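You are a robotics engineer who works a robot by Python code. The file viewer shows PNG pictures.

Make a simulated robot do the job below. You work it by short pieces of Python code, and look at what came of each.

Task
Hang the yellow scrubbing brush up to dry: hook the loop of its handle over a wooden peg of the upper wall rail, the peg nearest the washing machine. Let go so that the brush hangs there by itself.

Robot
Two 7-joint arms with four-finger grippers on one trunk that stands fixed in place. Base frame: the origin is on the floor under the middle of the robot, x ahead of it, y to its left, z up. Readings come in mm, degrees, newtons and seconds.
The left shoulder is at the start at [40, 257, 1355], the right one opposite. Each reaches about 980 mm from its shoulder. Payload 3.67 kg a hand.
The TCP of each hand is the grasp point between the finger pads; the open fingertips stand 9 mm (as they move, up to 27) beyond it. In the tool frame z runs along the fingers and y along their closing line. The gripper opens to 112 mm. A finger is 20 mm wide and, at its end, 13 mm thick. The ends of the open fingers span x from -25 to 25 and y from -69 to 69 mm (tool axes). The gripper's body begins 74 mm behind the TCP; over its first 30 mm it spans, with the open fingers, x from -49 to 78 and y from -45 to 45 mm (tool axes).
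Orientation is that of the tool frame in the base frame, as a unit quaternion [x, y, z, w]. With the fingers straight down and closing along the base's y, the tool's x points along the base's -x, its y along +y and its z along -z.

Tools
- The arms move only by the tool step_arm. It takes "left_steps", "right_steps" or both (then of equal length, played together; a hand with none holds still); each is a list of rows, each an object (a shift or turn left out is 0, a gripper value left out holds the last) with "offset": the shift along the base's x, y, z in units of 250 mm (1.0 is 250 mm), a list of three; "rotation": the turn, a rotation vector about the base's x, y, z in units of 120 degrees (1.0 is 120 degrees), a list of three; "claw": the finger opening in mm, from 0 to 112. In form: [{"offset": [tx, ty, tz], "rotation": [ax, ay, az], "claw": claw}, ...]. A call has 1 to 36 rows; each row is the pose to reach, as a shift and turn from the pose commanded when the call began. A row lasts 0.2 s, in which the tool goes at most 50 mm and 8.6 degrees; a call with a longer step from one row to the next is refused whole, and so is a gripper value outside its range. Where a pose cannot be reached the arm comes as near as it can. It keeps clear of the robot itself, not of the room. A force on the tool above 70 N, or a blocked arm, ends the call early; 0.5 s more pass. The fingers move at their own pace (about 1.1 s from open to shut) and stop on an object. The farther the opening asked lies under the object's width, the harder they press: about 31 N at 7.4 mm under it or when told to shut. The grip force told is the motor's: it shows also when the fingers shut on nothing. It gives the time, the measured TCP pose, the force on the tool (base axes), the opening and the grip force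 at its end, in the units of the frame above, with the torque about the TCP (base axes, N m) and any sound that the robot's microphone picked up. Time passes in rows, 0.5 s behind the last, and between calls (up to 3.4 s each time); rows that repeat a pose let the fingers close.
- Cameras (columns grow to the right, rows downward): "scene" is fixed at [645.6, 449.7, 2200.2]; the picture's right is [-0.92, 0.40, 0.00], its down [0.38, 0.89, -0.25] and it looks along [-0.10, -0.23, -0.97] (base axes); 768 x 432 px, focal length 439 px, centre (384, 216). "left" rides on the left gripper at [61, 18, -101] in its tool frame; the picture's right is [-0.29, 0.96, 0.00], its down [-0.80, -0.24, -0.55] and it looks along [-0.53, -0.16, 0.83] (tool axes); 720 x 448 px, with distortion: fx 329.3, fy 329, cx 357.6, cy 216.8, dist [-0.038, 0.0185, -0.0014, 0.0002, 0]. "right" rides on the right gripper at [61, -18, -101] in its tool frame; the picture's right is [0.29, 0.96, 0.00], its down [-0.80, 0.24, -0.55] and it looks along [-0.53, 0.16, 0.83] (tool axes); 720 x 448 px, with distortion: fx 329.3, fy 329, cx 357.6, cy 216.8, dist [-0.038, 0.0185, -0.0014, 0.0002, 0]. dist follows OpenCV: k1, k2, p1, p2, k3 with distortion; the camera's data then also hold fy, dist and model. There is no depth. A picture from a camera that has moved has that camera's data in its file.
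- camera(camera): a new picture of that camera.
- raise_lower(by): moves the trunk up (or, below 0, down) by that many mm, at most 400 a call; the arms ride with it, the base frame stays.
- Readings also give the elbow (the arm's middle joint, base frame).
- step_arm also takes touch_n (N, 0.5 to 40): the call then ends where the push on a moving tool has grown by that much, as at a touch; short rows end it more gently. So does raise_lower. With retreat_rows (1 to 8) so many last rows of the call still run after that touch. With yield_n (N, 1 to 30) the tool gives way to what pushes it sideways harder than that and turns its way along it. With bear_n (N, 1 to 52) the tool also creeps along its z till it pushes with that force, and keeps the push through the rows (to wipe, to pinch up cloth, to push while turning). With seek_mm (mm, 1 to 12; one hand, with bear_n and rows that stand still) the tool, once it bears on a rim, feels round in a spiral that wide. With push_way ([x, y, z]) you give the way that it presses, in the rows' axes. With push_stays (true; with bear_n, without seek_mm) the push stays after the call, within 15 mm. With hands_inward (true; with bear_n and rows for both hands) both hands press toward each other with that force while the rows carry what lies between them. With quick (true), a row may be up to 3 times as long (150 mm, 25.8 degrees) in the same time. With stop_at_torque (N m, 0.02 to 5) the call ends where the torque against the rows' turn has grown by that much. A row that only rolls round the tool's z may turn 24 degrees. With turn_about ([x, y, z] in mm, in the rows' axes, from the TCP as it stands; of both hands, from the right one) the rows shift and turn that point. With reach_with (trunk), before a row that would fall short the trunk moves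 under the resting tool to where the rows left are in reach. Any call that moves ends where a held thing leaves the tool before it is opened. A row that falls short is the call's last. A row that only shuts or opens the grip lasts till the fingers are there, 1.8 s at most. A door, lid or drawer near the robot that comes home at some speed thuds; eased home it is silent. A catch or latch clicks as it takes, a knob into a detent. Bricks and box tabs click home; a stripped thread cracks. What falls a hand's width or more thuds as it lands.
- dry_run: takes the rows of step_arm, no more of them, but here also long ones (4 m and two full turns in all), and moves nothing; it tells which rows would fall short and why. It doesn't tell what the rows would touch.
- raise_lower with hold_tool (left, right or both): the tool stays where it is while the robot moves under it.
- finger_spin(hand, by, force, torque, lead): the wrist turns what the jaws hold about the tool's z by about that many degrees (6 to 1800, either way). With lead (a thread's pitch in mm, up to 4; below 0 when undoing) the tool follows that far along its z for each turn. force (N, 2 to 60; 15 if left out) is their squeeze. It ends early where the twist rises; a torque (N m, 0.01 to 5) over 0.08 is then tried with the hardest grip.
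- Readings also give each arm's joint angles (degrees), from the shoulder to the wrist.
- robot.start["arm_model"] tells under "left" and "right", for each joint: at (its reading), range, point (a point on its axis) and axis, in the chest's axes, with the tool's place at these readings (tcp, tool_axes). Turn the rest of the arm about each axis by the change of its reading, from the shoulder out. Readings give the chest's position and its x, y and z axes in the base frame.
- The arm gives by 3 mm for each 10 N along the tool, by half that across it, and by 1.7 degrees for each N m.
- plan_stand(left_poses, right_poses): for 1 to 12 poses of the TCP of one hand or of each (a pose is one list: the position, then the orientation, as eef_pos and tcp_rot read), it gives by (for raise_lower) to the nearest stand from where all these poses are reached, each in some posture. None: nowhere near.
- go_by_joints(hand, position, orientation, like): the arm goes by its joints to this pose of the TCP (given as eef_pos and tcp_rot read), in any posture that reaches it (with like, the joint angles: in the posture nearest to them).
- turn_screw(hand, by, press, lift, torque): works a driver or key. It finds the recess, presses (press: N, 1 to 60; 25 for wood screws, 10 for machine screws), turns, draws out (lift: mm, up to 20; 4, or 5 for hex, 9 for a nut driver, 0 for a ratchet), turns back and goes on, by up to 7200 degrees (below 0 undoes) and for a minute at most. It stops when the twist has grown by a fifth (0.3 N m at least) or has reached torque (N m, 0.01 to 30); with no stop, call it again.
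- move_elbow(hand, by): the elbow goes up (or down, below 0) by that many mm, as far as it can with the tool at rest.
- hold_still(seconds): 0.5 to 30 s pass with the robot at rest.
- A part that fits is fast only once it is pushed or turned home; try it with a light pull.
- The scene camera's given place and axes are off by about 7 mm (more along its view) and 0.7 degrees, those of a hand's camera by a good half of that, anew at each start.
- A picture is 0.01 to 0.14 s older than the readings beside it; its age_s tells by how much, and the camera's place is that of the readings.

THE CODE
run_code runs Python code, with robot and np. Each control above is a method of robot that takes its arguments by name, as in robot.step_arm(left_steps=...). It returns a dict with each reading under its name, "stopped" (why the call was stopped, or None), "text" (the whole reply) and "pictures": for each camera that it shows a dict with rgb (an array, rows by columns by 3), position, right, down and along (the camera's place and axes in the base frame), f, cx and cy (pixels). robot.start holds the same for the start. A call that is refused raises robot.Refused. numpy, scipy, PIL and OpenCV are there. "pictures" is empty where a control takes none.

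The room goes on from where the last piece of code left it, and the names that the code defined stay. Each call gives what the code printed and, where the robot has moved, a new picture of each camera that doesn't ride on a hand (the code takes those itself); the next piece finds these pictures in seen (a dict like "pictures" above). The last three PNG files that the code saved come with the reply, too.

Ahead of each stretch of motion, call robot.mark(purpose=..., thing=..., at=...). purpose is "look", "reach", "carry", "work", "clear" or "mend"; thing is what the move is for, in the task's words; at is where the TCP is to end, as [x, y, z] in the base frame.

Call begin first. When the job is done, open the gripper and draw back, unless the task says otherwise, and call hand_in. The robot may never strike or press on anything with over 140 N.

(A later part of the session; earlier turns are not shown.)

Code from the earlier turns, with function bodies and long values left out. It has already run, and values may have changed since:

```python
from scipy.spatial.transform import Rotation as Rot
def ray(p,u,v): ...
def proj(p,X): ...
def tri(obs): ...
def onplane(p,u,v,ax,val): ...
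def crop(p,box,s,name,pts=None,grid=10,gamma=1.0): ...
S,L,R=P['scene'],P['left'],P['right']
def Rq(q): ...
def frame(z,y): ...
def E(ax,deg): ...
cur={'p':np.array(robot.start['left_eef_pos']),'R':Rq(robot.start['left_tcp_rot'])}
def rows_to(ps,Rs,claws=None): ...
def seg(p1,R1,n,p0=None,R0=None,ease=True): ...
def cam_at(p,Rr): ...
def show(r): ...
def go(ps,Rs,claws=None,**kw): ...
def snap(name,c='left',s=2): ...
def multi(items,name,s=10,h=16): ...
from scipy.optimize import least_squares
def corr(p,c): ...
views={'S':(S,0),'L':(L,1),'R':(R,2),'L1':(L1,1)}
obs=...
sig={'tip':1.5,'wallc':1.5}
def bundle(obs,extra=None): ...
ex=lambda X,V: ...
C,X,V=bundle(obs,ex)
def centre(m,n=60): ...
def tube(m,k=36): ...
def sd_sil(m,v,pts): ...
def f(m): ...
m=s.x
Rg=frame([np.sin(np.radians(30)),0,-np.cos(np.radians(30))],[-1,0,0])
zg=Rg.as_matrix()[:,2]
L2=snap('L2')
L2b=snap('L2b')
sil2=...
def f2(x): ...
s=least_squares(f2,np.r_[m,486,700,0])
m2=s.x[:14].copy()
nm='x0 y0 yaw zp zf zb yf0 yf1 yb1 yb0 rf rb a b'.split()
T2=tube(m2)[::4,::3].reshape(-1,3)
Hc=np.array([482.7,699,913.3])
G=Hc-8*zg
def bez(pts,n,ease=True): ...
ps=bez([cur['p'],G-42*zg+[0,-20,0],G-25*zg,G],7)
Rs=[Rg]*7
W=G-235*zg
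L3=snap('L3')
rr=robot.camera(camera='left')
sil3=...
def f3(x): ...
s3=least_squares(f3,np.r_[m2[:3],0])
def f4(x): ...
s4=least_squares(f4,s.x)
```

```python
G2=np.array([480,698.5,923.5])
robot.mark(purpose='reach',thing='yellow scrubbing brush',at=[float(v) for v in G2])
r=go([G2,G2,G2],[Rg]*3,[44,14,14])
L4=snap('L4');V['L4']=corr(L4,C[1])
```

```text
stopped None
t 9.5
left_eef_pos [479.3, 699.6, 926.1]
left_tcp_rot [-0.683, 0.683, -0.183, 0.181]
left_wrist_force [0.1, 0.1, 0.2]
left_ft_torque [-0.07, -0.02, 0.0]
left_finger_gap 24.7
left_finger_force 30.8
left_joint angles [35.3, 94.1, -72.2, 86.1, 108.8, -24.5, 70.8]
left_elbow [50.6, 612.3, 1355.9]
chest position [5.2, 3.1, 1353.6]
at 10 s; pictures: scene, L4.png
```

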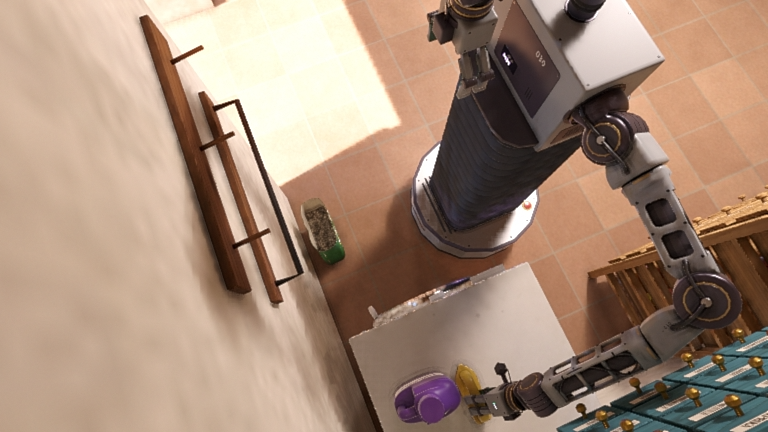

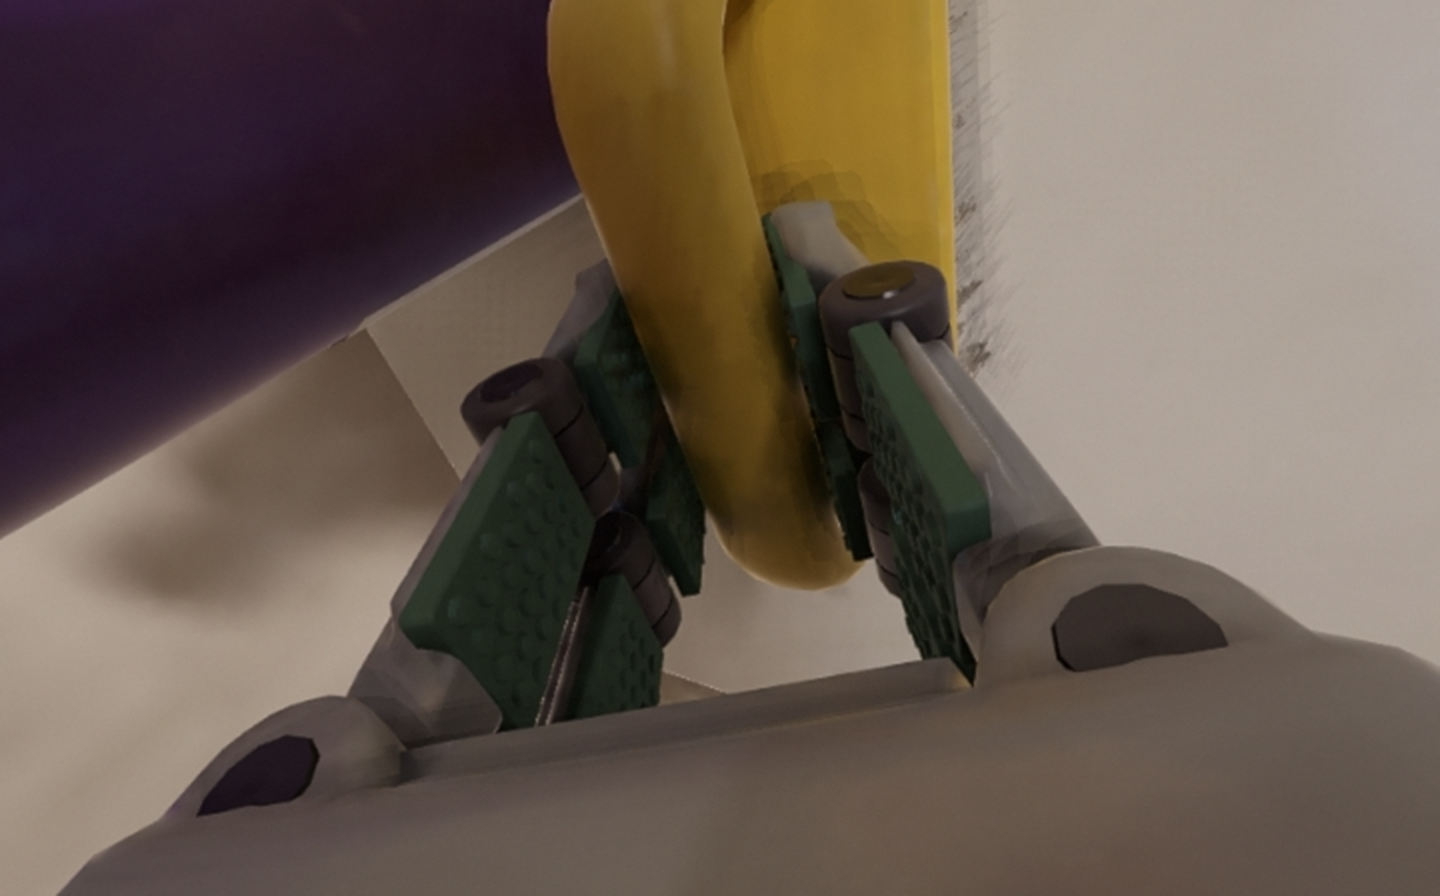

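```python
for xf in (826,831,836,841):
    b=onplane(V['S'],233.3,246.3,0,xf)
    print(xf,b,onplane(V['S'],269,229.7,1,b[1]),onplane(V['S'],269,229.7,2,b[2]),onplane(V['S'],269,229.7,2,b[2]+15),onplane(V['S'],251,289.5,0,xf),onplane(V['S'],235.5,286,0,xf))
for xf in (850,856,862): print(xf,onplane(V['S'],226.5,288.5,0,xf),onplane(V['S'],243.5,293.5,0,xf))
Rh=E('x',-90)*Rg
pre=np.array([675,265,1440.])
n=24
ps=bez([cur['p'],[450,695,1130],[400,480,1330],[560,300,1440],pre],n,ease=True)
t=np.clip((np.arange(1,n+1)-3)/(n-5),0,1);t=0.5*t+0.5*(3*t*t-2*t**3)
Rs=[E('x',-90*a)*Rg for a in t]
print(np.round(ps),np.linalg.norm(np.diff([cur['p']]+ps,axis=0),axis=1).round())
print(robot.dry_run(left_steps=rows_to(ps,Rs))['text'])
c=cam_at(pre,Rh);print(c['position'],proj(c,[[836,210,1450],[770,210,1455]]).round())
```

```text
826 [ 826.   214.  1479.2] [ 760.2  214.  1489.3] [ 761.8  210.7 1479.2] [ 759.4  215.6 1494.2] [ 826.   289.9 1462. ] [ 826.   292.7 1541.7]
831 [ 831.   207.6 1459.3] [ 763.3  207.6 1469.7] [ 765.   204.2 1459.3] [ 762.6  209.1 1474.3] [ 831.   285.6 1441.7] [ 831.   288.5 1523.6]
836 [ 836.   201.2 1439.4] [ 766.5  201.2 1450.1] [ 768.2  197.7 1439.4] [ 765.8  202.6 1454.4] [ 836.   281.3 1421.3] [ 836.   284.2 1505.4]
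841 [ 841.   194.8 1419.5] [ 769.7  194.8 1430.5] [ 771.4  191.2 1419.5] [ 769.   196.1 1434.5] [ 841.   277.  1400.9] [ 841.   280.  1487.3]
850 [ 850.   282.5 1506.1] [ 850.   282.9 1422.6]
856 [ 856.   277.8 1485.8] [ 856.   278.2 1399.8]
862 [ 862.   273.  1465.6] [ 862.   273.4 1377.1]
[[ 477.  697.  943.]
 [ 474.  695.  966.]
 [ 470.  689.  992.]
 [ 465.  680. 1022.]
 [ 461.  668. 1054.]
 [ 458.  651. 1087.]
 [ 455.  631. 1122.]
 [ 454.  608. 1157.]
 [ 455.  581. 1191.]
 [ 459.  552. 1226.]
 [ 465.  521. 1258.]
 [ 475.  489. 1289.]
 [ 487.  457. 1317.]
 [ 502.  426. 1343.]
 [ 519.  397. 1365.]
 [ 538.  370. 1385.]
 [ 558.  346. 1401.]
 [ 578.  325. 1414.]
 [ 598.  308. 1423.]
 [ 617.  294. 1431.]
 [ 635.  283. 1435.]
 [ 651.  274. 1438.]
 [ 664.  269. 1440.]
 [ 675.  265. 1440.]] [20. 24. 27. 31. 34. 37. 40. 42. 44. 45. 45. 45. 44. 43. 41. 38. 35. 32.
 28. 25. 21. 18. 15. 12.]
every row is in reach
[ 608.91154273  343.46856578 1501.        ] [[207. 141.]
 [264. 127.]]
at 10 s; pictures: scene
```

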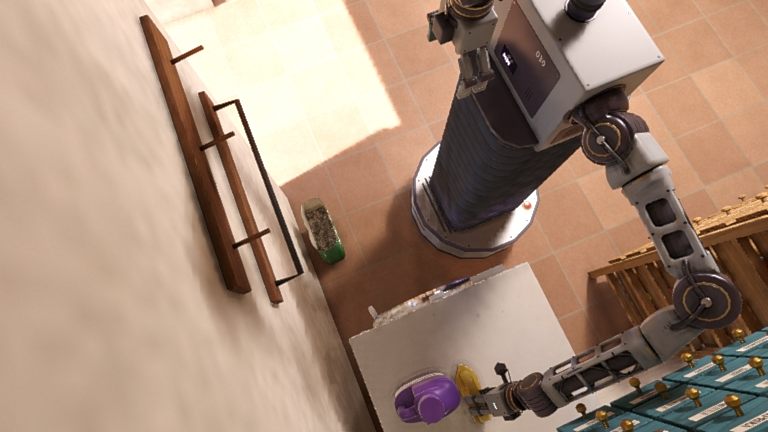

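```python
pre=np.array([675,250,1425.])
n=26
ps=bez([cur['p'],[462,698,1060],[420,500,1000],[480,330,1300],[590,262,1425],pre],n,ease=True)
t=np.clip((np.arange(1,n+1)-7)/(n-9),0,1);t=0.5*t+0.5*(3*t*t-2*t**3)
Rs=[E('x',-90*a)*Rg for a in t]
for p_,R_ in zip(ps,Rs): print(p_.round(),(p_-235*R_.as_matrix()[:,2]).round())
print(np.linalg.norm(np.diff([cur['p']]+ps,axis=0),axis=1).round())
print(robot.dry_run(left_steps=rows_to(ps,Rs))['text'])
```

```text
[478. 698. 937.] [ 360.  698. 1141.]
[475. 694. 952.] [ 358.  694. 1155.]
[472. 688. 966.] [ 355.  688. 1170.]
[469. 678. 981.] [ 351.  678. 1184.]
[465. 663. 996.] [ 348.  663. 1199.]
[ 462.  645. 1011.] [ 345.  645. 1214.]
[ 460.  622. 1027.] [ 342.  622. 1231.]
[ 459.  596. 1046.] [ 341.  607. 1249.]
[ 459.  567. 1067.] [ 341.  592. 1269.]
[ 461.  536. 1091.] [ 344.  577. 1290.]
[ 466.  504. 1118.] [ 348.  563. 1313.]
[ 472.  471. 1148.] [ 355.  549. 1336.]
[ 482.  439. 1180.] [ 364.  537. 1359.]
[ 493.  408. 1214.] [ 376.  525. 1380.]
[ 507.  380. 1248.] [ 390.  515. 1400.]
[ 523.  354. 1281.] [ 405.  506. 1416.]
[ 540.  331. 1311.] [ 422.  498. 1428.]
[ 557.  311. 1339.] [ 440.  490. 1437.]
[ 575.  295. 1363.] [ 458.  483. 1441.]
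[ 593.  282. 1383.] [ 476.  477. 1442.]
[ 611.  271. 1399.] [ 493.  471. 1440.]
[ 627.  264. 1410.] [ 509.  466. 1435.]
[ 642.  258. 1418.] [ 524.  461. 1429.]
[ 655.  254. 1422.] [ 537.  458. 1422.]
[ 666.  252. 1424.] [ 548.  455. 1424.]
[ 675.  250. 1425.] [ 558.  454. 1425.]
[14. 15. 16. 18. 21. 24. 28. 32. 36. 39. 42. 45. 46. 47. 46. 45. 42. 38.
 34. 30. 25. 21. 18. 14. 12.  9.]
every row is in reach
at 10 s; pictures: scene
```

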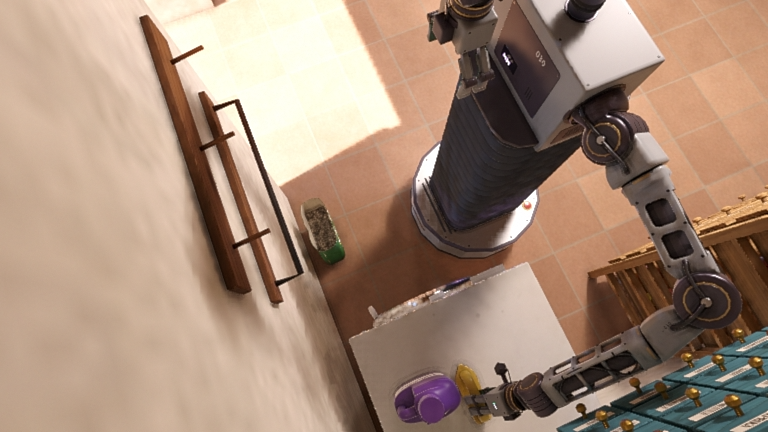

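```python
robot.mark(purpose='carry',thing='yellow scrubbing brush',at=[float(v) for v in pre])
r=go(ps,Rs)
L5=snap('L5');V['L5']=corr(L5,C[1]);r5=r
```

```text
stopped None
t 15.7
left_eef_pos [675.3, 250.2, 1426.6]
left_tcp_rot [0.615, -0.356, 0.609, 0.353]
left_wrist_force [0.7, 0.8, -1.8]
left_ft_torque [0.03, 0.01, -0.02]
left_finger_gap 24.7
left_finger_force 30.0
left_joint angles [62.2, 64.2, -43.9, 95.1, 142.3, -41.4, 123.8]
left_elbow [205.0, 564.6, 1290.2]
chest position [6.8, 3.3, 1351.8]
at 16 s; pictures: scene, L5.png
```

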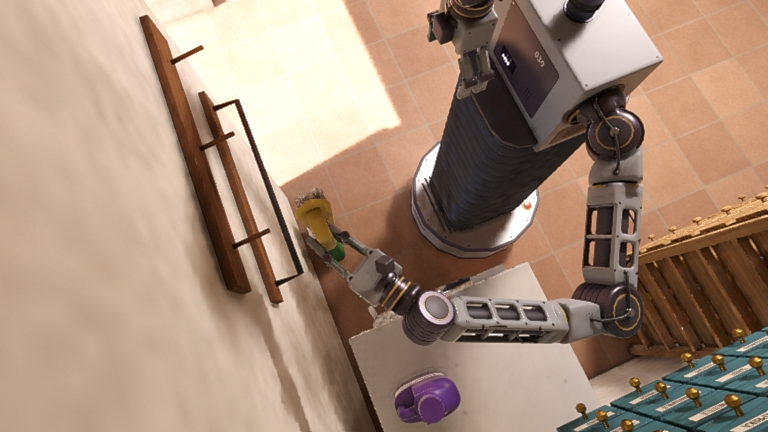

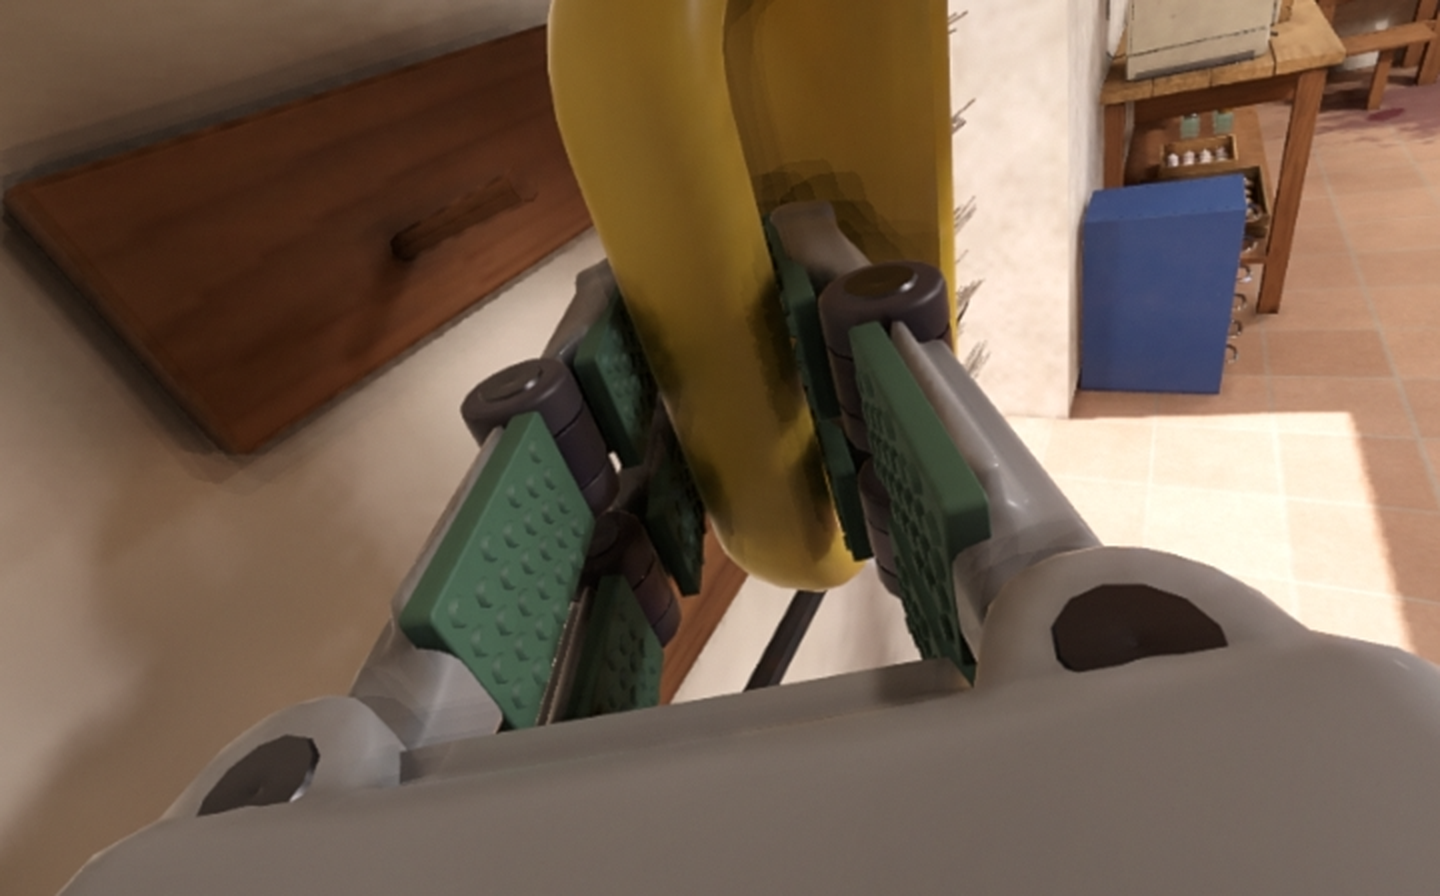

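```python
S5=seen['scene']
acc=[robot.camera(camera='left')['pictures']['left'] for _ in range(4)]
L5m=dict(acc[-1]);L5m['rgb']=np.mean([a['rgb'] for a in acc],0).astype(np.uint8)
print(L5['position'],L5m['position'])
q=dict(L5m);a=L5m['rgb'].astype(float);sub=a[70:150,180:290];lo=sub.min((0,1));hi=np.percentile(sub,97,axis=(0,1));q['rgb']=np.clip((a-lo)/(hi-lo)*230,0,255).astype(np.uint8)
crop(q,(180,70,290,150),10,'a.png')
crop(S5,(215,175,405,320),7,'b.png',gamma=0.8)
multi([(L5m,6,95),(L5m,120,227),(S,235.5,286),(S,251,289.5),(S,233.3,246.3),(S,269,229.7),(S,226.5,288.5),(S,243.5,293.5)],'c.png')
```

```text
[ 608.3  328.5 1490.3] [ 608.3  328.5 1490.3]
at 16 s; pictures: a.png, b.png, c.png
```

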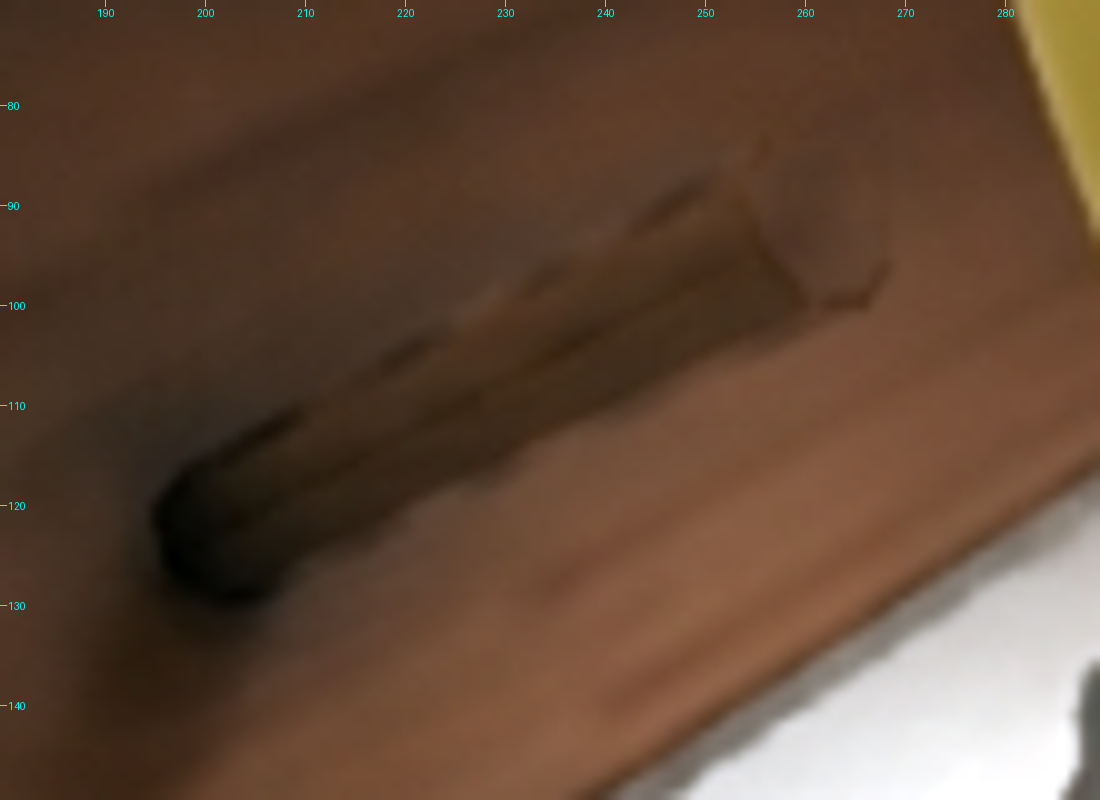

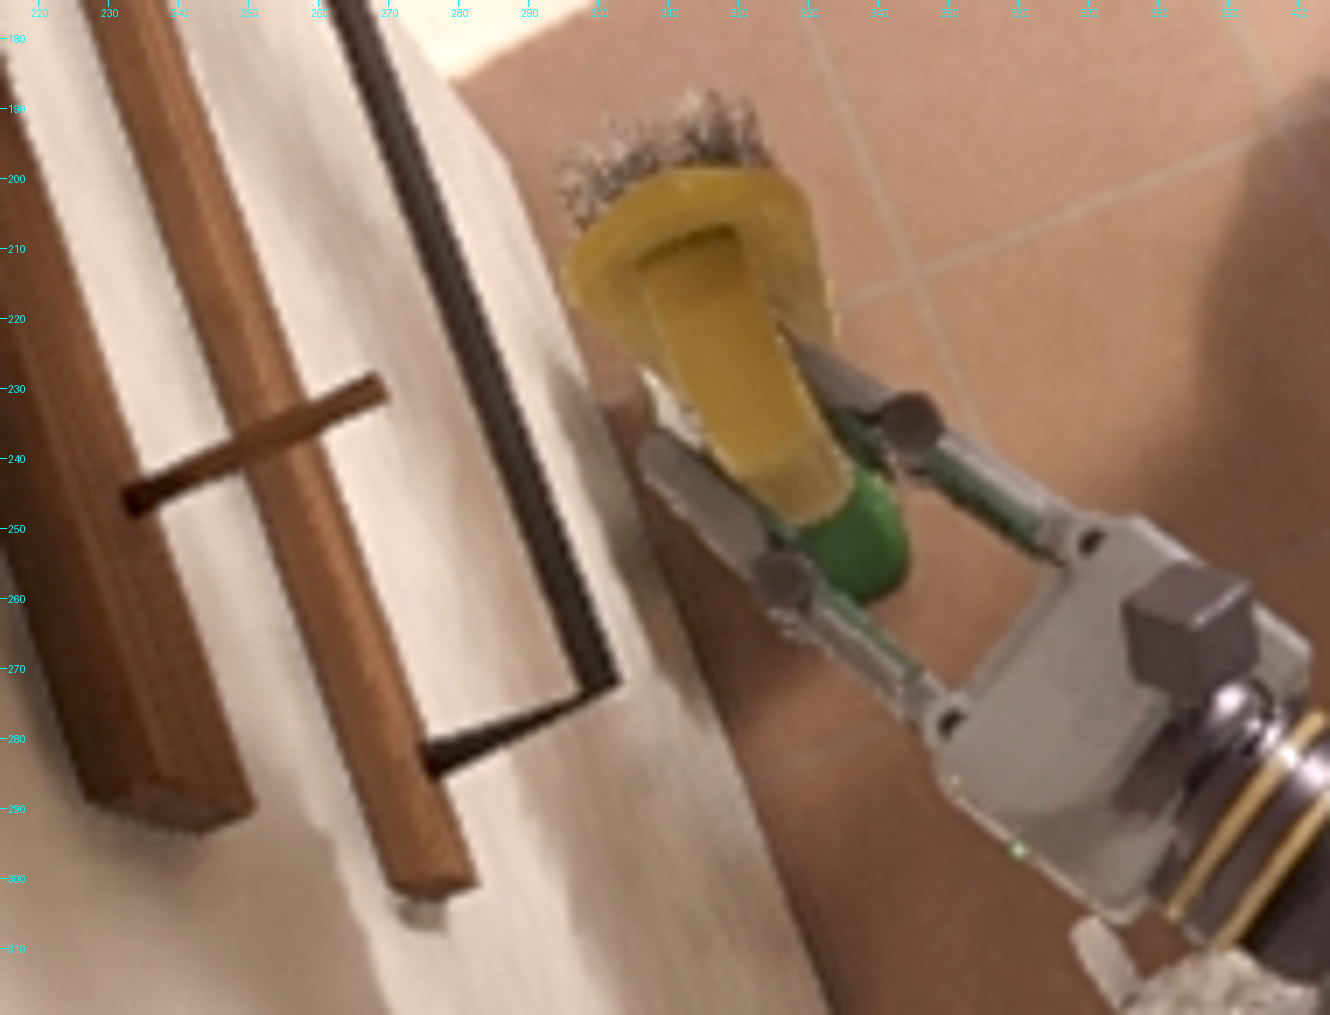

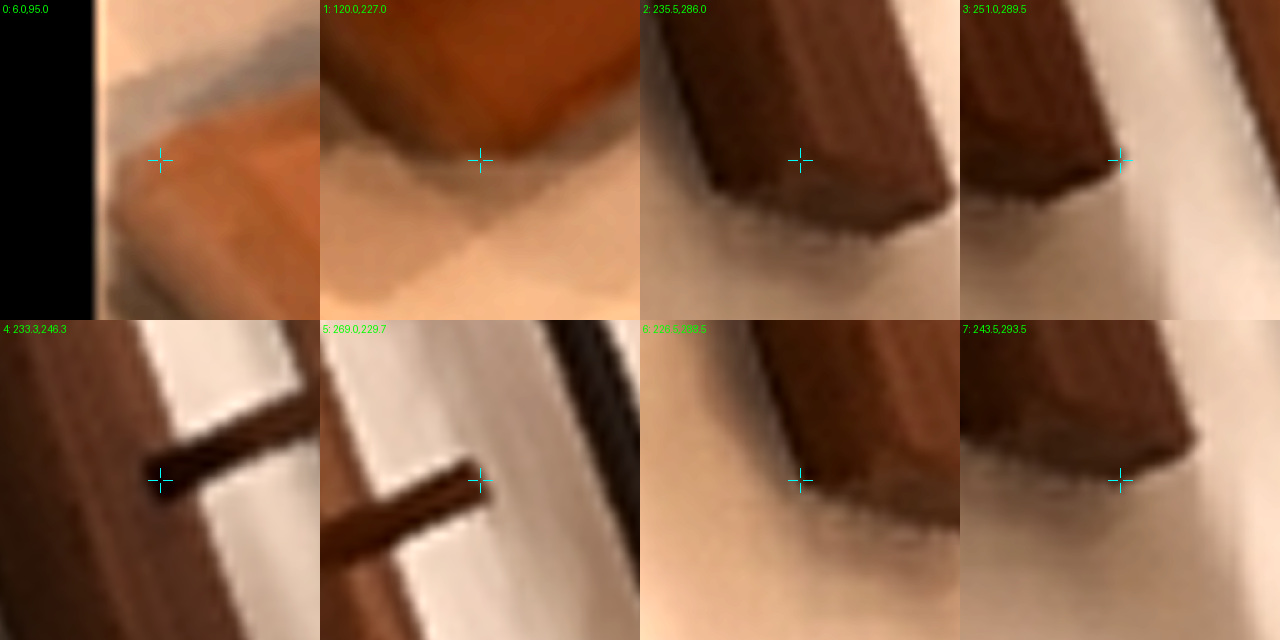

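```python
views.pop('L2',None);views['L5']=(L5,1)
obs.update({'pb':{'S':(232.6,246.6),'L5':(201.7,122.2)},'pt':{'S':(269,229.7),'L5':(261,92)},
'rt':{'S':(236,286),'L5':(9,95)},'rb':{'S':(251,289.5),'L5':(122,224)},
'k1':{'S':(345,235.5),'L5':(440,139.5)},'k2':{'S':(326.3,257.3),'L5':(259,189.5)},
'b1':{'S':(370.5,252),'L5':(569,312)},'b2':{'S':(350.3,277.6),'L5':(129,390)}})
sig.update(rt=1.5,rb=1.2,b1=1.5,b2=1.5,k1=0.8,k2=0.8)
p5=np.array(r5['left_eef_pos']);R5=Rq(r5['left_tcp_rot'])
tl=lambda Xw:R5.inv().apply(Xw-p5)
def ex2(X,V):
    k1,k2,b1,b2=[tl(X[k]) for k in('k1','k2','b1','b2')]
    return ex(X,V)+list((proj(V['S'],V['L5']['position'])[0]-[384.5,264])/3)+[(k1[1]+k2[1])/2,(b1[1]+b2[1])/2,k1[0]-k2[0],k1[2]-k2[2],b1[2]-b2[2],(X['rt'][0]-X['pb'][0])/1.5,(X['rb'][0]-X['pb'][0])/1.5,(X['pt'][1]-X['pb'][1])/2]
C,X,V=bundle(obs,ex2)
for k in('k1','k2','b1','b2'):print(k,tl(X[k]).round(1))
d=X['pt']-X['pb'];print(d,np.linalg.norm(d),np.degrees(np.arctan2(d[2],-d[0])))
crop(L5m,(250,0,500,310),3,'a.png',grid=20,gamma=0.8)
```

```text
cost 22.924099249999315
[[ 0.7  -9.26  7.1   0.57 -0.41  0.21]
 [-4.84  2.58  1.26  0.04  0.    0.07]
 [ 0.82  0.53 -3.16 -0.13  0.11  0.25]]
mc [754.5 408.3 842. ] [2.8 1.5 2.2] {'S': [0.2, 0.7], 'L': [-0.3, 0.1], 'R': [-0.2, 0.2], 'L1': [-0.0, -0.3]}
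spot [370.2 496.9 839.5] [2.  1.7 3.4] {'S': [-0.1, -0.3], 'L': [0.1, 0.2], 'R': [0.4, -0.1]}
spot2 [526.3 846.1 839.4] [2.8 2.9 3.5] {'L': [-0.2, -0.3], 'R': [0.1, 0.5]}
barc [ 768.1  237.9 1200.2] [2.1 1.6 2.4] {'S': [0.2, -0.2], 'L': [0.2, 0.2], 'R': [-0.0, -0.1]}
barf [ 829.6  238.3 1200.9] [2.3 1.7 2.5] {'S': [-0.1, -0.0], 'L': [0.1, -0.1], 'R': [-0.0, -0.1]}
tip [498.3 544.2 873.4] [3.  1.5 3.6] {'S': [-0.0, -0.3], 'L': [0.3, 0.5], 'R': [-0.1, -1.5], 'L1': [0.0, 0.3]}
cap [ 615.8  631.5 1127.9] [2.2 1.5 4. ] {'S': [-0.0, -0.0], 'L': [0.0, -0.0]}
wallc [ 8.662e+02 -4.094e+02  1.000e-01] [7.3 6.6 2. ] {'L': [1.4, -1.5], 'R': [-1.6, 0.5]}
mb [765.  974.5 842. ] [6.2 5.5 2.4] {'L1': [-0.0, 0.0]}
pb [ 828.7  200.  1451.1] [2.1 1.7 1.7] {'S': [-0.2, -0.0], 'L5': [-0.1, 0.1]}
pt [ 759.2  201.1 1462.3] [1.7 1.7 1.6] {'S': [-0.2, 0.3], 'L5': [0.1, -0.1]}
rt [ 829.5  278.8 1499.4] [2.4 1.4 1.6] {'S': [1.2, -0.1], 'L5': [0.0, -0.1]}
rb [ 829.1  278.3 1424.1] [2.4 1.4 1.9] {'S': [0.6, 0.6], 'L5': [0.1, -0.2]}
k1 [ 641.7  258.6 1454.7] [1.  1.8 1.9] {'S': [0.1, -1.3], 'L5': [-0.2, 0.1]}
k2 [ 684.8  282.6 1454.6] [1.5 1.4 1.9] {'S': [0.7, -0.6], 'L5': [-0.2, 0.1]}
b1 [ 612.3  304.5 1455.4] [1.1 2.  2.8] {'S': [0.5, -0.5], 'L5': [0.0, 0.0]}
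b2 [ 660.8  332.4 1455.9] [2.1 1.2 2.3] {'S': [0.7, 0.2], 'L5': [0.0, -0.1]}
k1 [ 27.9  25.  -24.3]
k2 [ 27.8 -24.3 -23.6]
b1 [ 28.   27.6 -78.7]
b2 [ 28.5 -28.4 -78.8]
[-69.50904163   1.09737496  11.24496513] 70.42130601181113 9.189523237910466
at 16 s; pictures: a.png
```

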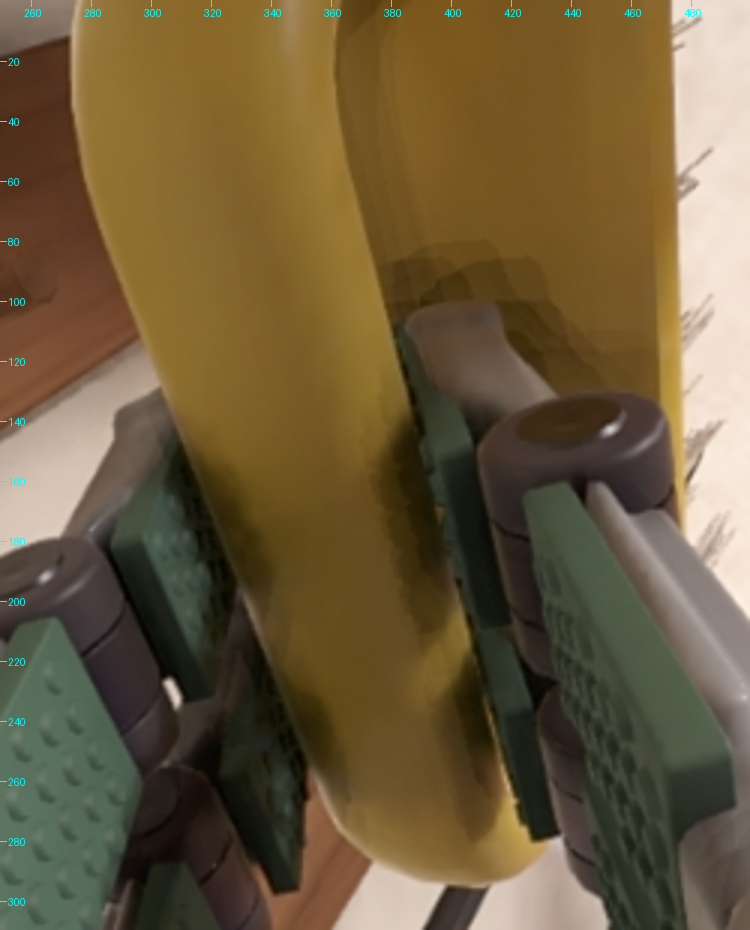

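```python
V['L2']=corr(L2,C[1]);V['L3']=corr(L3,C[1])
sil5={'L5':[(274,10),(274,35),(279,62),(292,98),(305,130),(332,199),(358,267),(374,286),(405,295),(425,288),(361.5,20),(365,55),(375,90),(383,118),(402,195),(417,255)],
'S':[(306.3,216),(310,227),(314.7,236),(322,245),(329,249.5),(335.7,244),(331,236),(325.5,222),(321,211)]}
def tubeW(m,pose):
    mm=m.copy();mm[:3]=0;T=tube(mm)-[0,0,915]
    return (Rot.from_rotvec(np.radians(pose[3:]))*E('x',-90)).apply(T.reshape(-1,3)).reshape(T.shape)+pose[:3]
def sdT(T,v,pts):
    uv=proj(v,T.reshape(-1,3)).reshape(T.shape[0],T.shape[1],2)
    ang=np.linspace(0,2*np.pi,72,endpoint=False);D=np.stack([np.cos(ang),np.sin(ang)],1)
    h=(uv@D.T).max(1); h=np.maximum(h[:-1],h[1:])
    return np.array([((np.array(q)@D.T)[None,:]-h).max(1).min() for q in pts])
def f5(x):
    m=x[:14];mm=m.copy();mm[:3]=x[14:17];T=tubeW(m,x[17:23]);c=T.mean(1)
    return np.r_[f(m),sd_sil(mm,V['L2'],sil2['L2'])*0.6,sdT(T,V['L5'],sil5['L5'])*0.5,sdT(T,V['S'],sil5['S']),x[20:23]/[3,3,8],tl(c[50])[1]/1.5]
s5=least_squares(f5,np.r_[s.x,680,241,1432,0,0,0],loss='soft_l1',f_scale=1.5);x5=s5.x
print(dict(zip(nm,x5[:14].round(1).tolist())),x5[14:].round(1),s5.cost)
T5=tubeW(x5[:14],x5[17:]);
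for k in sil5: print(k,sdT(T5,V[k],sil5[k]).round(1))
print('centre line');print(T5.mean(1)[::8].round(1))
crop(S5,(280,175,380,275),10,'b.png',pts=proj(V['S'],T5[::5,::4].reshape(-1,3)))
crop(L5m,(250,0,500,310),3,'a.png',grid=20,pts=proj(V['L5'],T5[::4,::3].reshape(-1,3)))
for z in (1500,1515,1525): print(z,[onplane(V['S'],u,v,2,z) for u,v in [(312,199),(305.5,212.5),(319.5,207)]])
for z in (1475,): print(z,[onplane(V['S'],u,v,2,z) for u,v in [(295.3,213),(329.5,203.5),(294,199),(320,189)]])
```

```text
{'x0': 494.3, 'y0': 639.7, 'yaw': -0.5, 'zp': 880.8, 'zf': 920.8, 'zb': 920.1, 'yf0': -70.2, 'yf1': -60.6, 'yb1': 60.5, 'yb0': 51.9, 'rf': 22.5, 'rb': 30.7, 'a': 14.0, 'b': 9.8} [ 4.8400e+02  6.9480e+02 -0.0000e+00  6.7720e+02  2.4290e+02  1.4328e+03
  8.0000e-01 -1.0000e-01 -3.0000e-01] 33.629483241531034
L5 [  0.2   0.7   0.3  -0.7  -1.2  -1.    0.5  -0.   -0.9  -1.1  -1.   -0.6
  -0.4   0.4  -0.2 -11.9]
S [-0.3 -0.4 -1.  -1.8  0.5  0.5 -1.6 -0.3 -0.2]
centre line
[[ 676.8  207.8 1502.5]
 [ 676.9  221.  1499.5]
 [ 677.   236.  1494.6]
 [ 677.1  245.8 1483.5]
 [ 677.1  248.1 1467.7]
 [ 677.1  248.2 1454.5]
 [ 677.2  248.3 1441.2]
 [ 677.2  248.4 1427.9]
 [ 677.2  248.5 1414.6]
 [ 677.3  248.5 1399.9]
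 [ 677.3  242.  1382.2]
 [ 677.2  224.7 1377.6]
 [ 677.2  213.7 1379.5]]
1500 [array([ 669.4,  192.2, 1500. ]), array([ 687.6,  209.6, 1500. ]), array([ 663. ,  210.1, 1500. ])]
1515 [array([ 668.8,  197.5, 1515. ]), array([ 686.6,  214.6, 1515. ]), array([ 662.5,  215. , 1515. ])]
1525 [array([ 668.4,  201.1, 1525. ]), array([ 685.9,  217.9, 1525. ]), array([ 662.2,  218.3, 1525. ])]
1475 [array([ 705.6,  195.2, 1475. ]), array([ 645.8,  202.8, 1475. ]), array([ 698.9,  170.8, 1475. ]), array([ 651.2,  171.9, 1475. ])]
at 16 s; pictures: b.png, a.png
```

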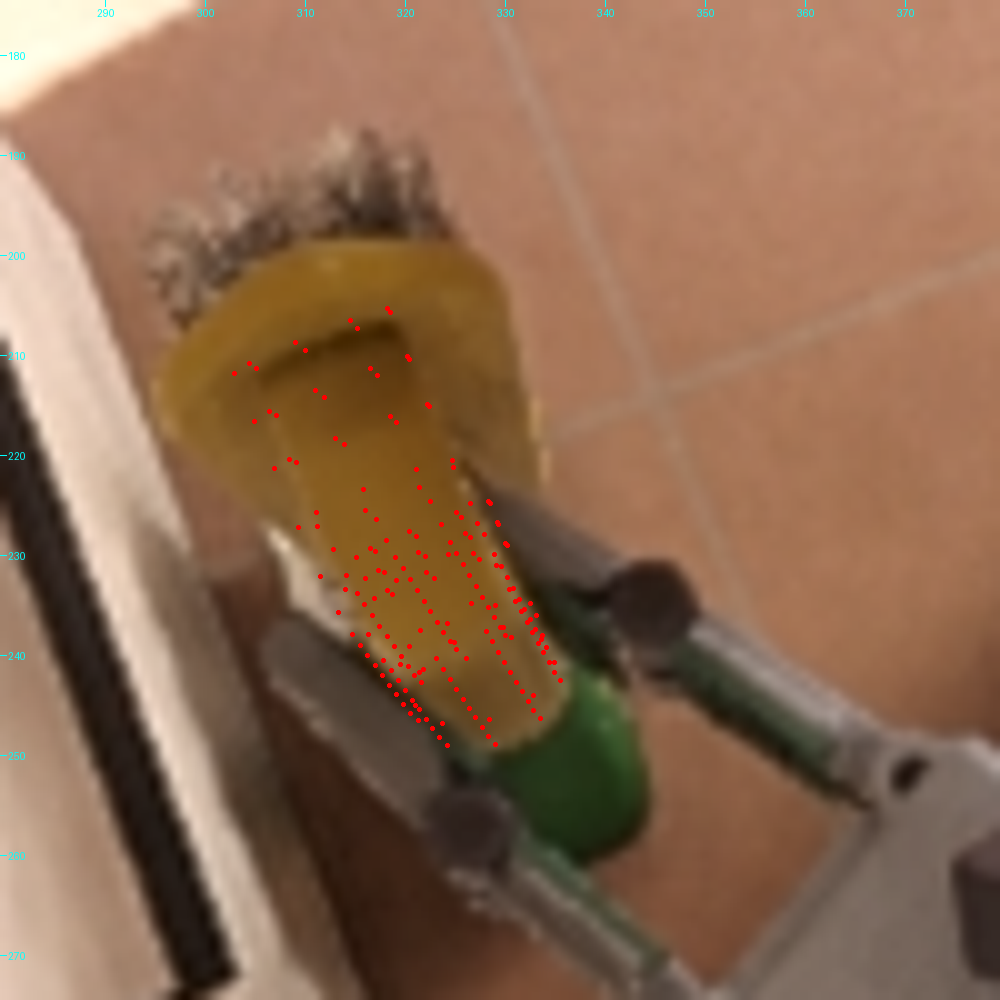

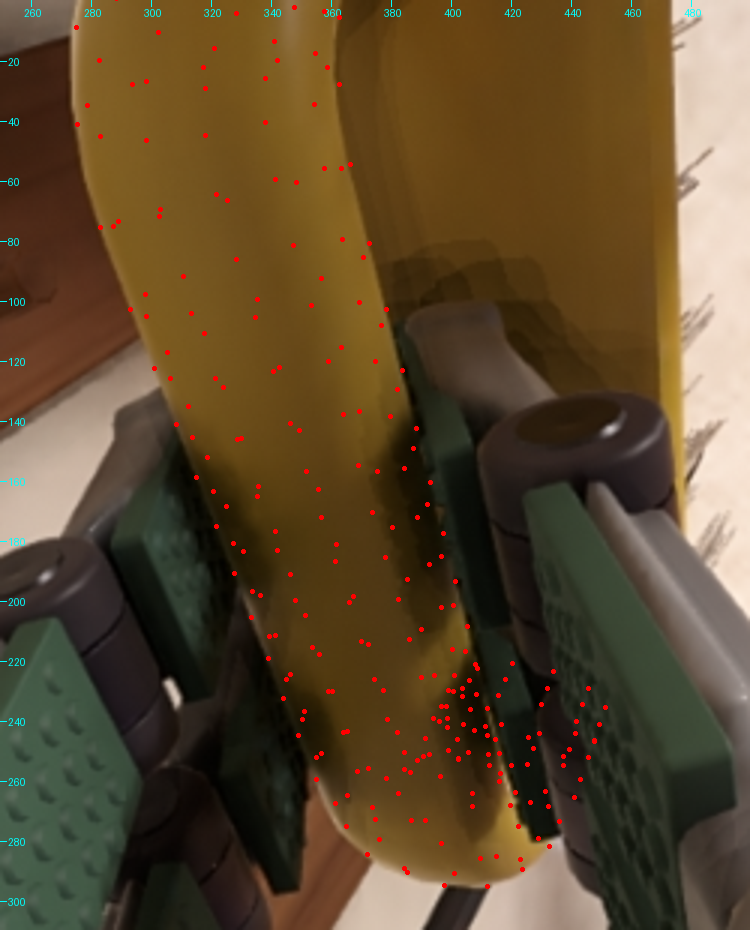

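```python
aim_t=tl(np.array([677,223,1472.]))      # aim point in tool frame
Tt=tl(T5.reshape(-1,3)).reshape(T5.shape)
pb,pt=X['pb'].copy(),X['pt'].copy()
axis=lambda x: pb+(pt-pb)*(pb[0]-x)/(pb[0]-pt[0])
Rk=E('x',5)*Rh
bias=p5-cur['p'];print(bias)
tcp_for=lambda x: axis(x)-Rk.apply(aim_t)-bias
A=tcp_for(735);B=tcp_for(787.7);print(A,B)
ps=bez([cur['p'],A+[-25,0,4],A],6);_,Rs=seg(A,Rk,6)
print(robot.dry_run(left_steps=rows_to(ps+[B],Rs+[Rk]))['text'])
robot.mark(purpose='carry',thing='yellow scrubbing brush',at=[float(v) for v in A])
r=go(ps,Rs);r6=r
L6=snap('L6');V['L6']=corr(L6,C[1])
S6=robot.camera(camera='scene')['pictures']['scene']
Tw=Rq(r['left_tcp_rot']).apply(Tt.reshape(-1,3))+r['left_eef_pos']
print(Rq(r['left_tcp_rot']).apply(aim_t)+r['left_eef_pos'],axis(735),proj(V['L6'],[pb,pt]))
crop(S6,(215,165,375,300),7,'b.png',gamma=0.8)
```

```text
[0.3 0.2 1.6]
[ 733.16098307  231.94141121 1421.54408054] [ 785.86098307  231.10940923 1413.01843195]
every row is in reach
stopped None
t 17.3
left_eef_pos [730.8, 231.3, 1423.8]
left_tcp_rot [0.629, -0.379, 0.594, 0.328]
left_wrist_force [0.3, 0.8, -2.3]
left_ft_torque [0.07, 0.02, -0.02]
left_finger_gap 24.7
left_finger_force 29.9
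left_joint angles [70.4, 54.5, -48.8, 83.3, 133.6, -46.5, 125.3]
left_elbow [257.4, 531.8, 1299.2]
chest position [7.3, 3.1, 1351.8]
[ 732.60939174  200.58998463 1466.89885216] [ 735.          201.43211708 1466.25394809] [[227.35136926 116.89812159]
 [317.21732852  74.85266736]]
at 17 s; pictures: scene, L6.png, b.png
```

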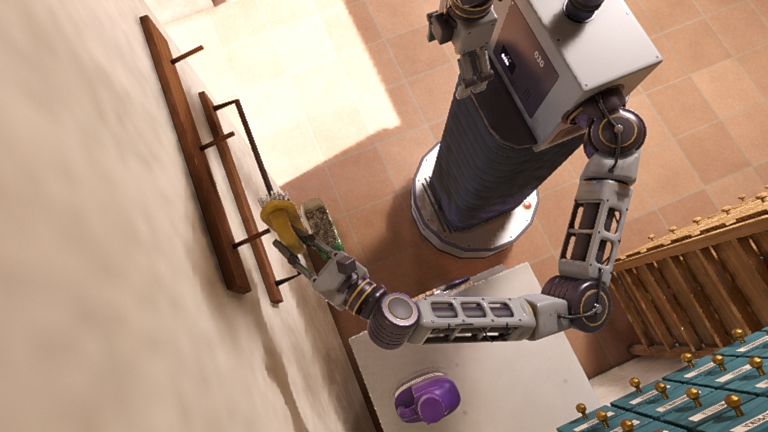

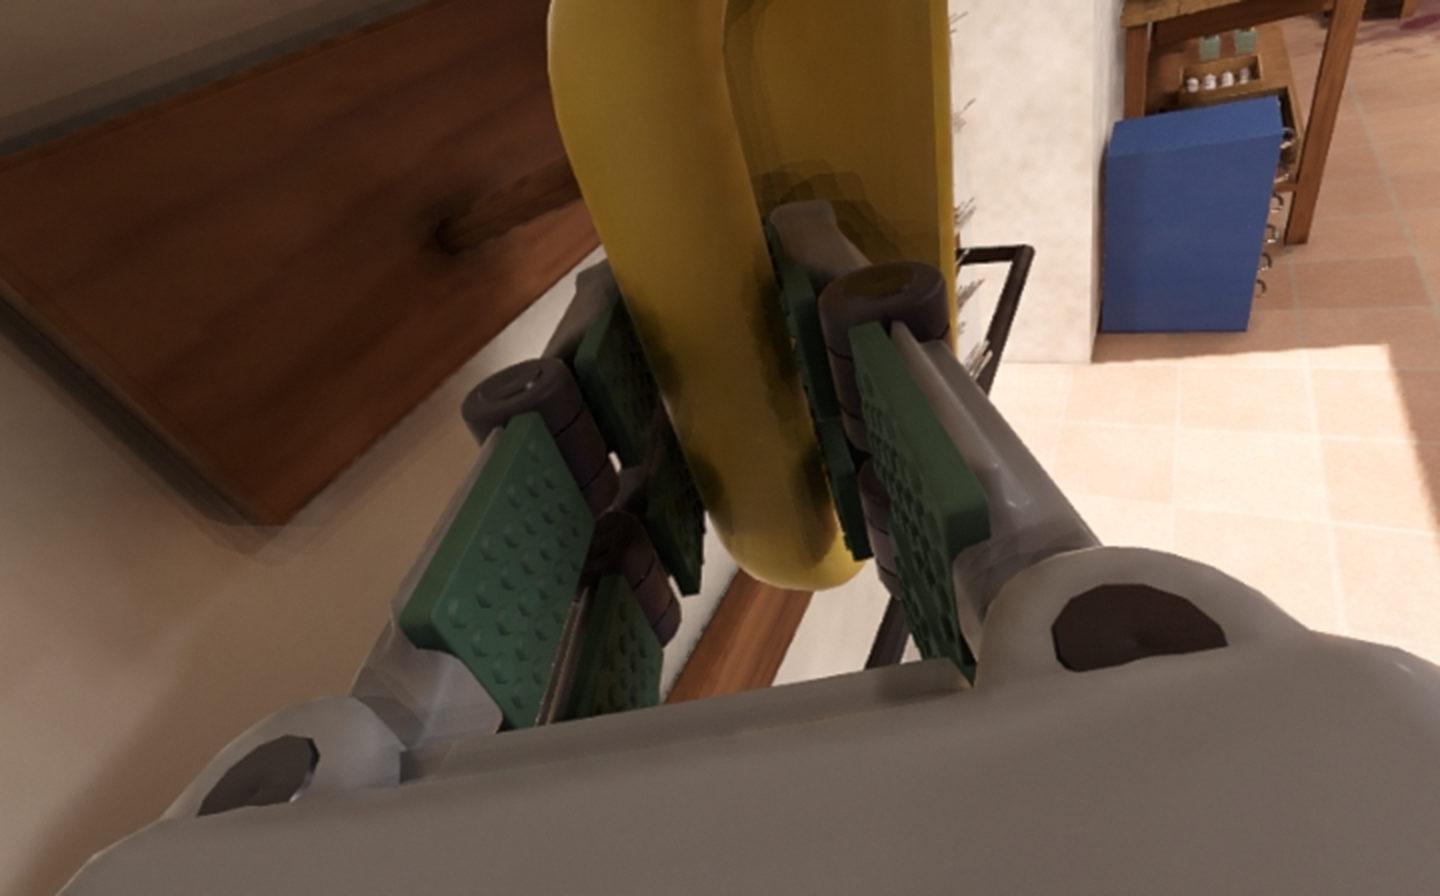

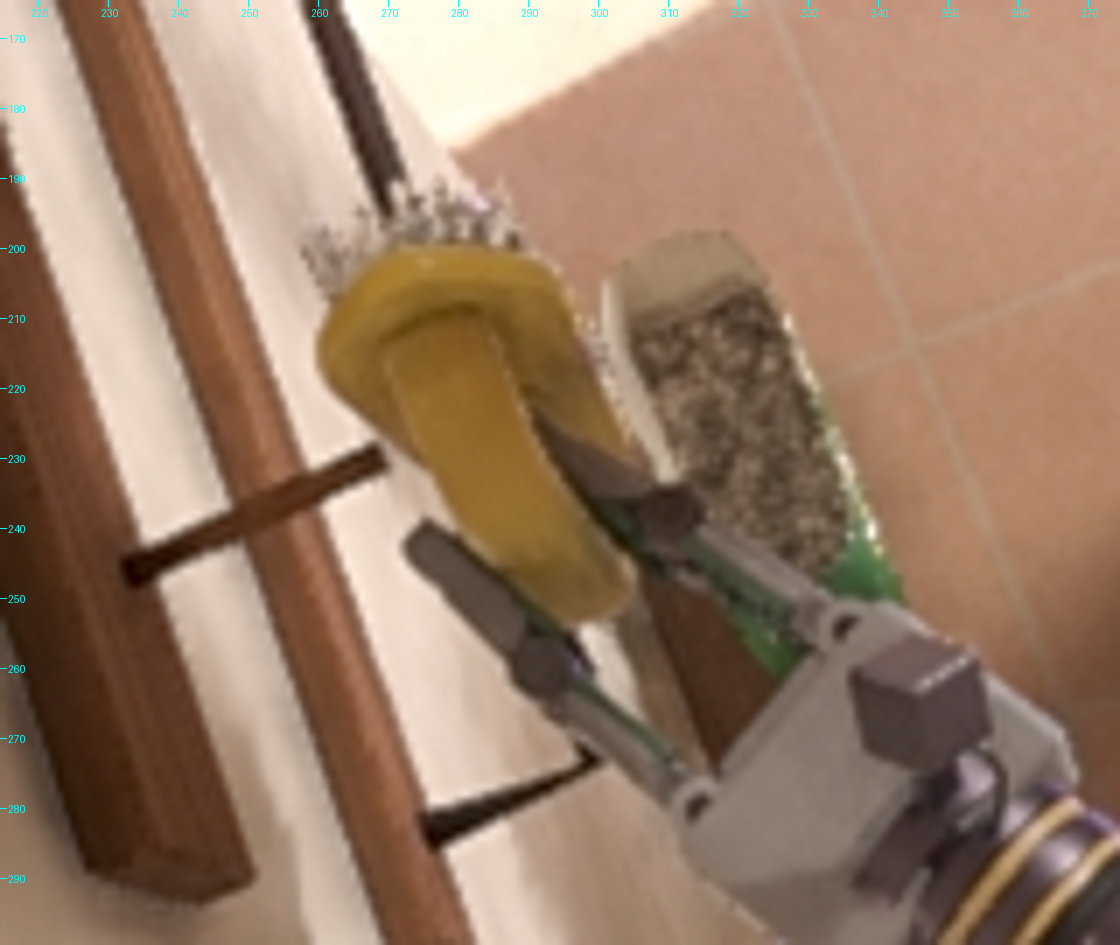

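```python
ps,Rs=seg(B,Rk,6,ease=False)
robot.mark(purpose='carry',thing='yellow scrubbing brush',at=[float(v) for v in B])
r=go(ps,Rs,touch_n=4);r7=r
L7=snap('L7');V['L7']=corr(L7,C[1])
S7=robot.camera(camera='scene')['pictures']['scene']
print(Rq(r['left_tcp_rot']).apply(aim_t)+r['left_eef_pos'],axis(787.7),proj(V['L7'],[pb,pt]))
crop(S7,(195,175,355,310),7,'b.png',gamma=0.8)
```

```text
stopped None
t 19.8
left_eef_pos [786.3, 230.0, 1415.9]
left_tcp_rot [0.628, -0.379, 0.594, 0.329]
left_wrist_force [0.2, -0.5, -0.5]
left_ft_torque [0.12, -0.03, -0.01]
left_finger_gap 24.7
left_finger_force 29.7
left_joint angles [73.5, 45.5, -49.1, 69.5, 132.0, -51.1, 120.6]
left_elbow [297.6, 491.7, 1300.2]
chest position [6.3, 2.4, 1352.6]
[ 788.03111488  199.36913527 1459.05835223] [ 787.7         200.6001151  1457.72829951] [[285.26088661  86.28618364]
 [435.77275498  15.34239655]]
at 20 s; pictures: scene, L7.png, b.png
```

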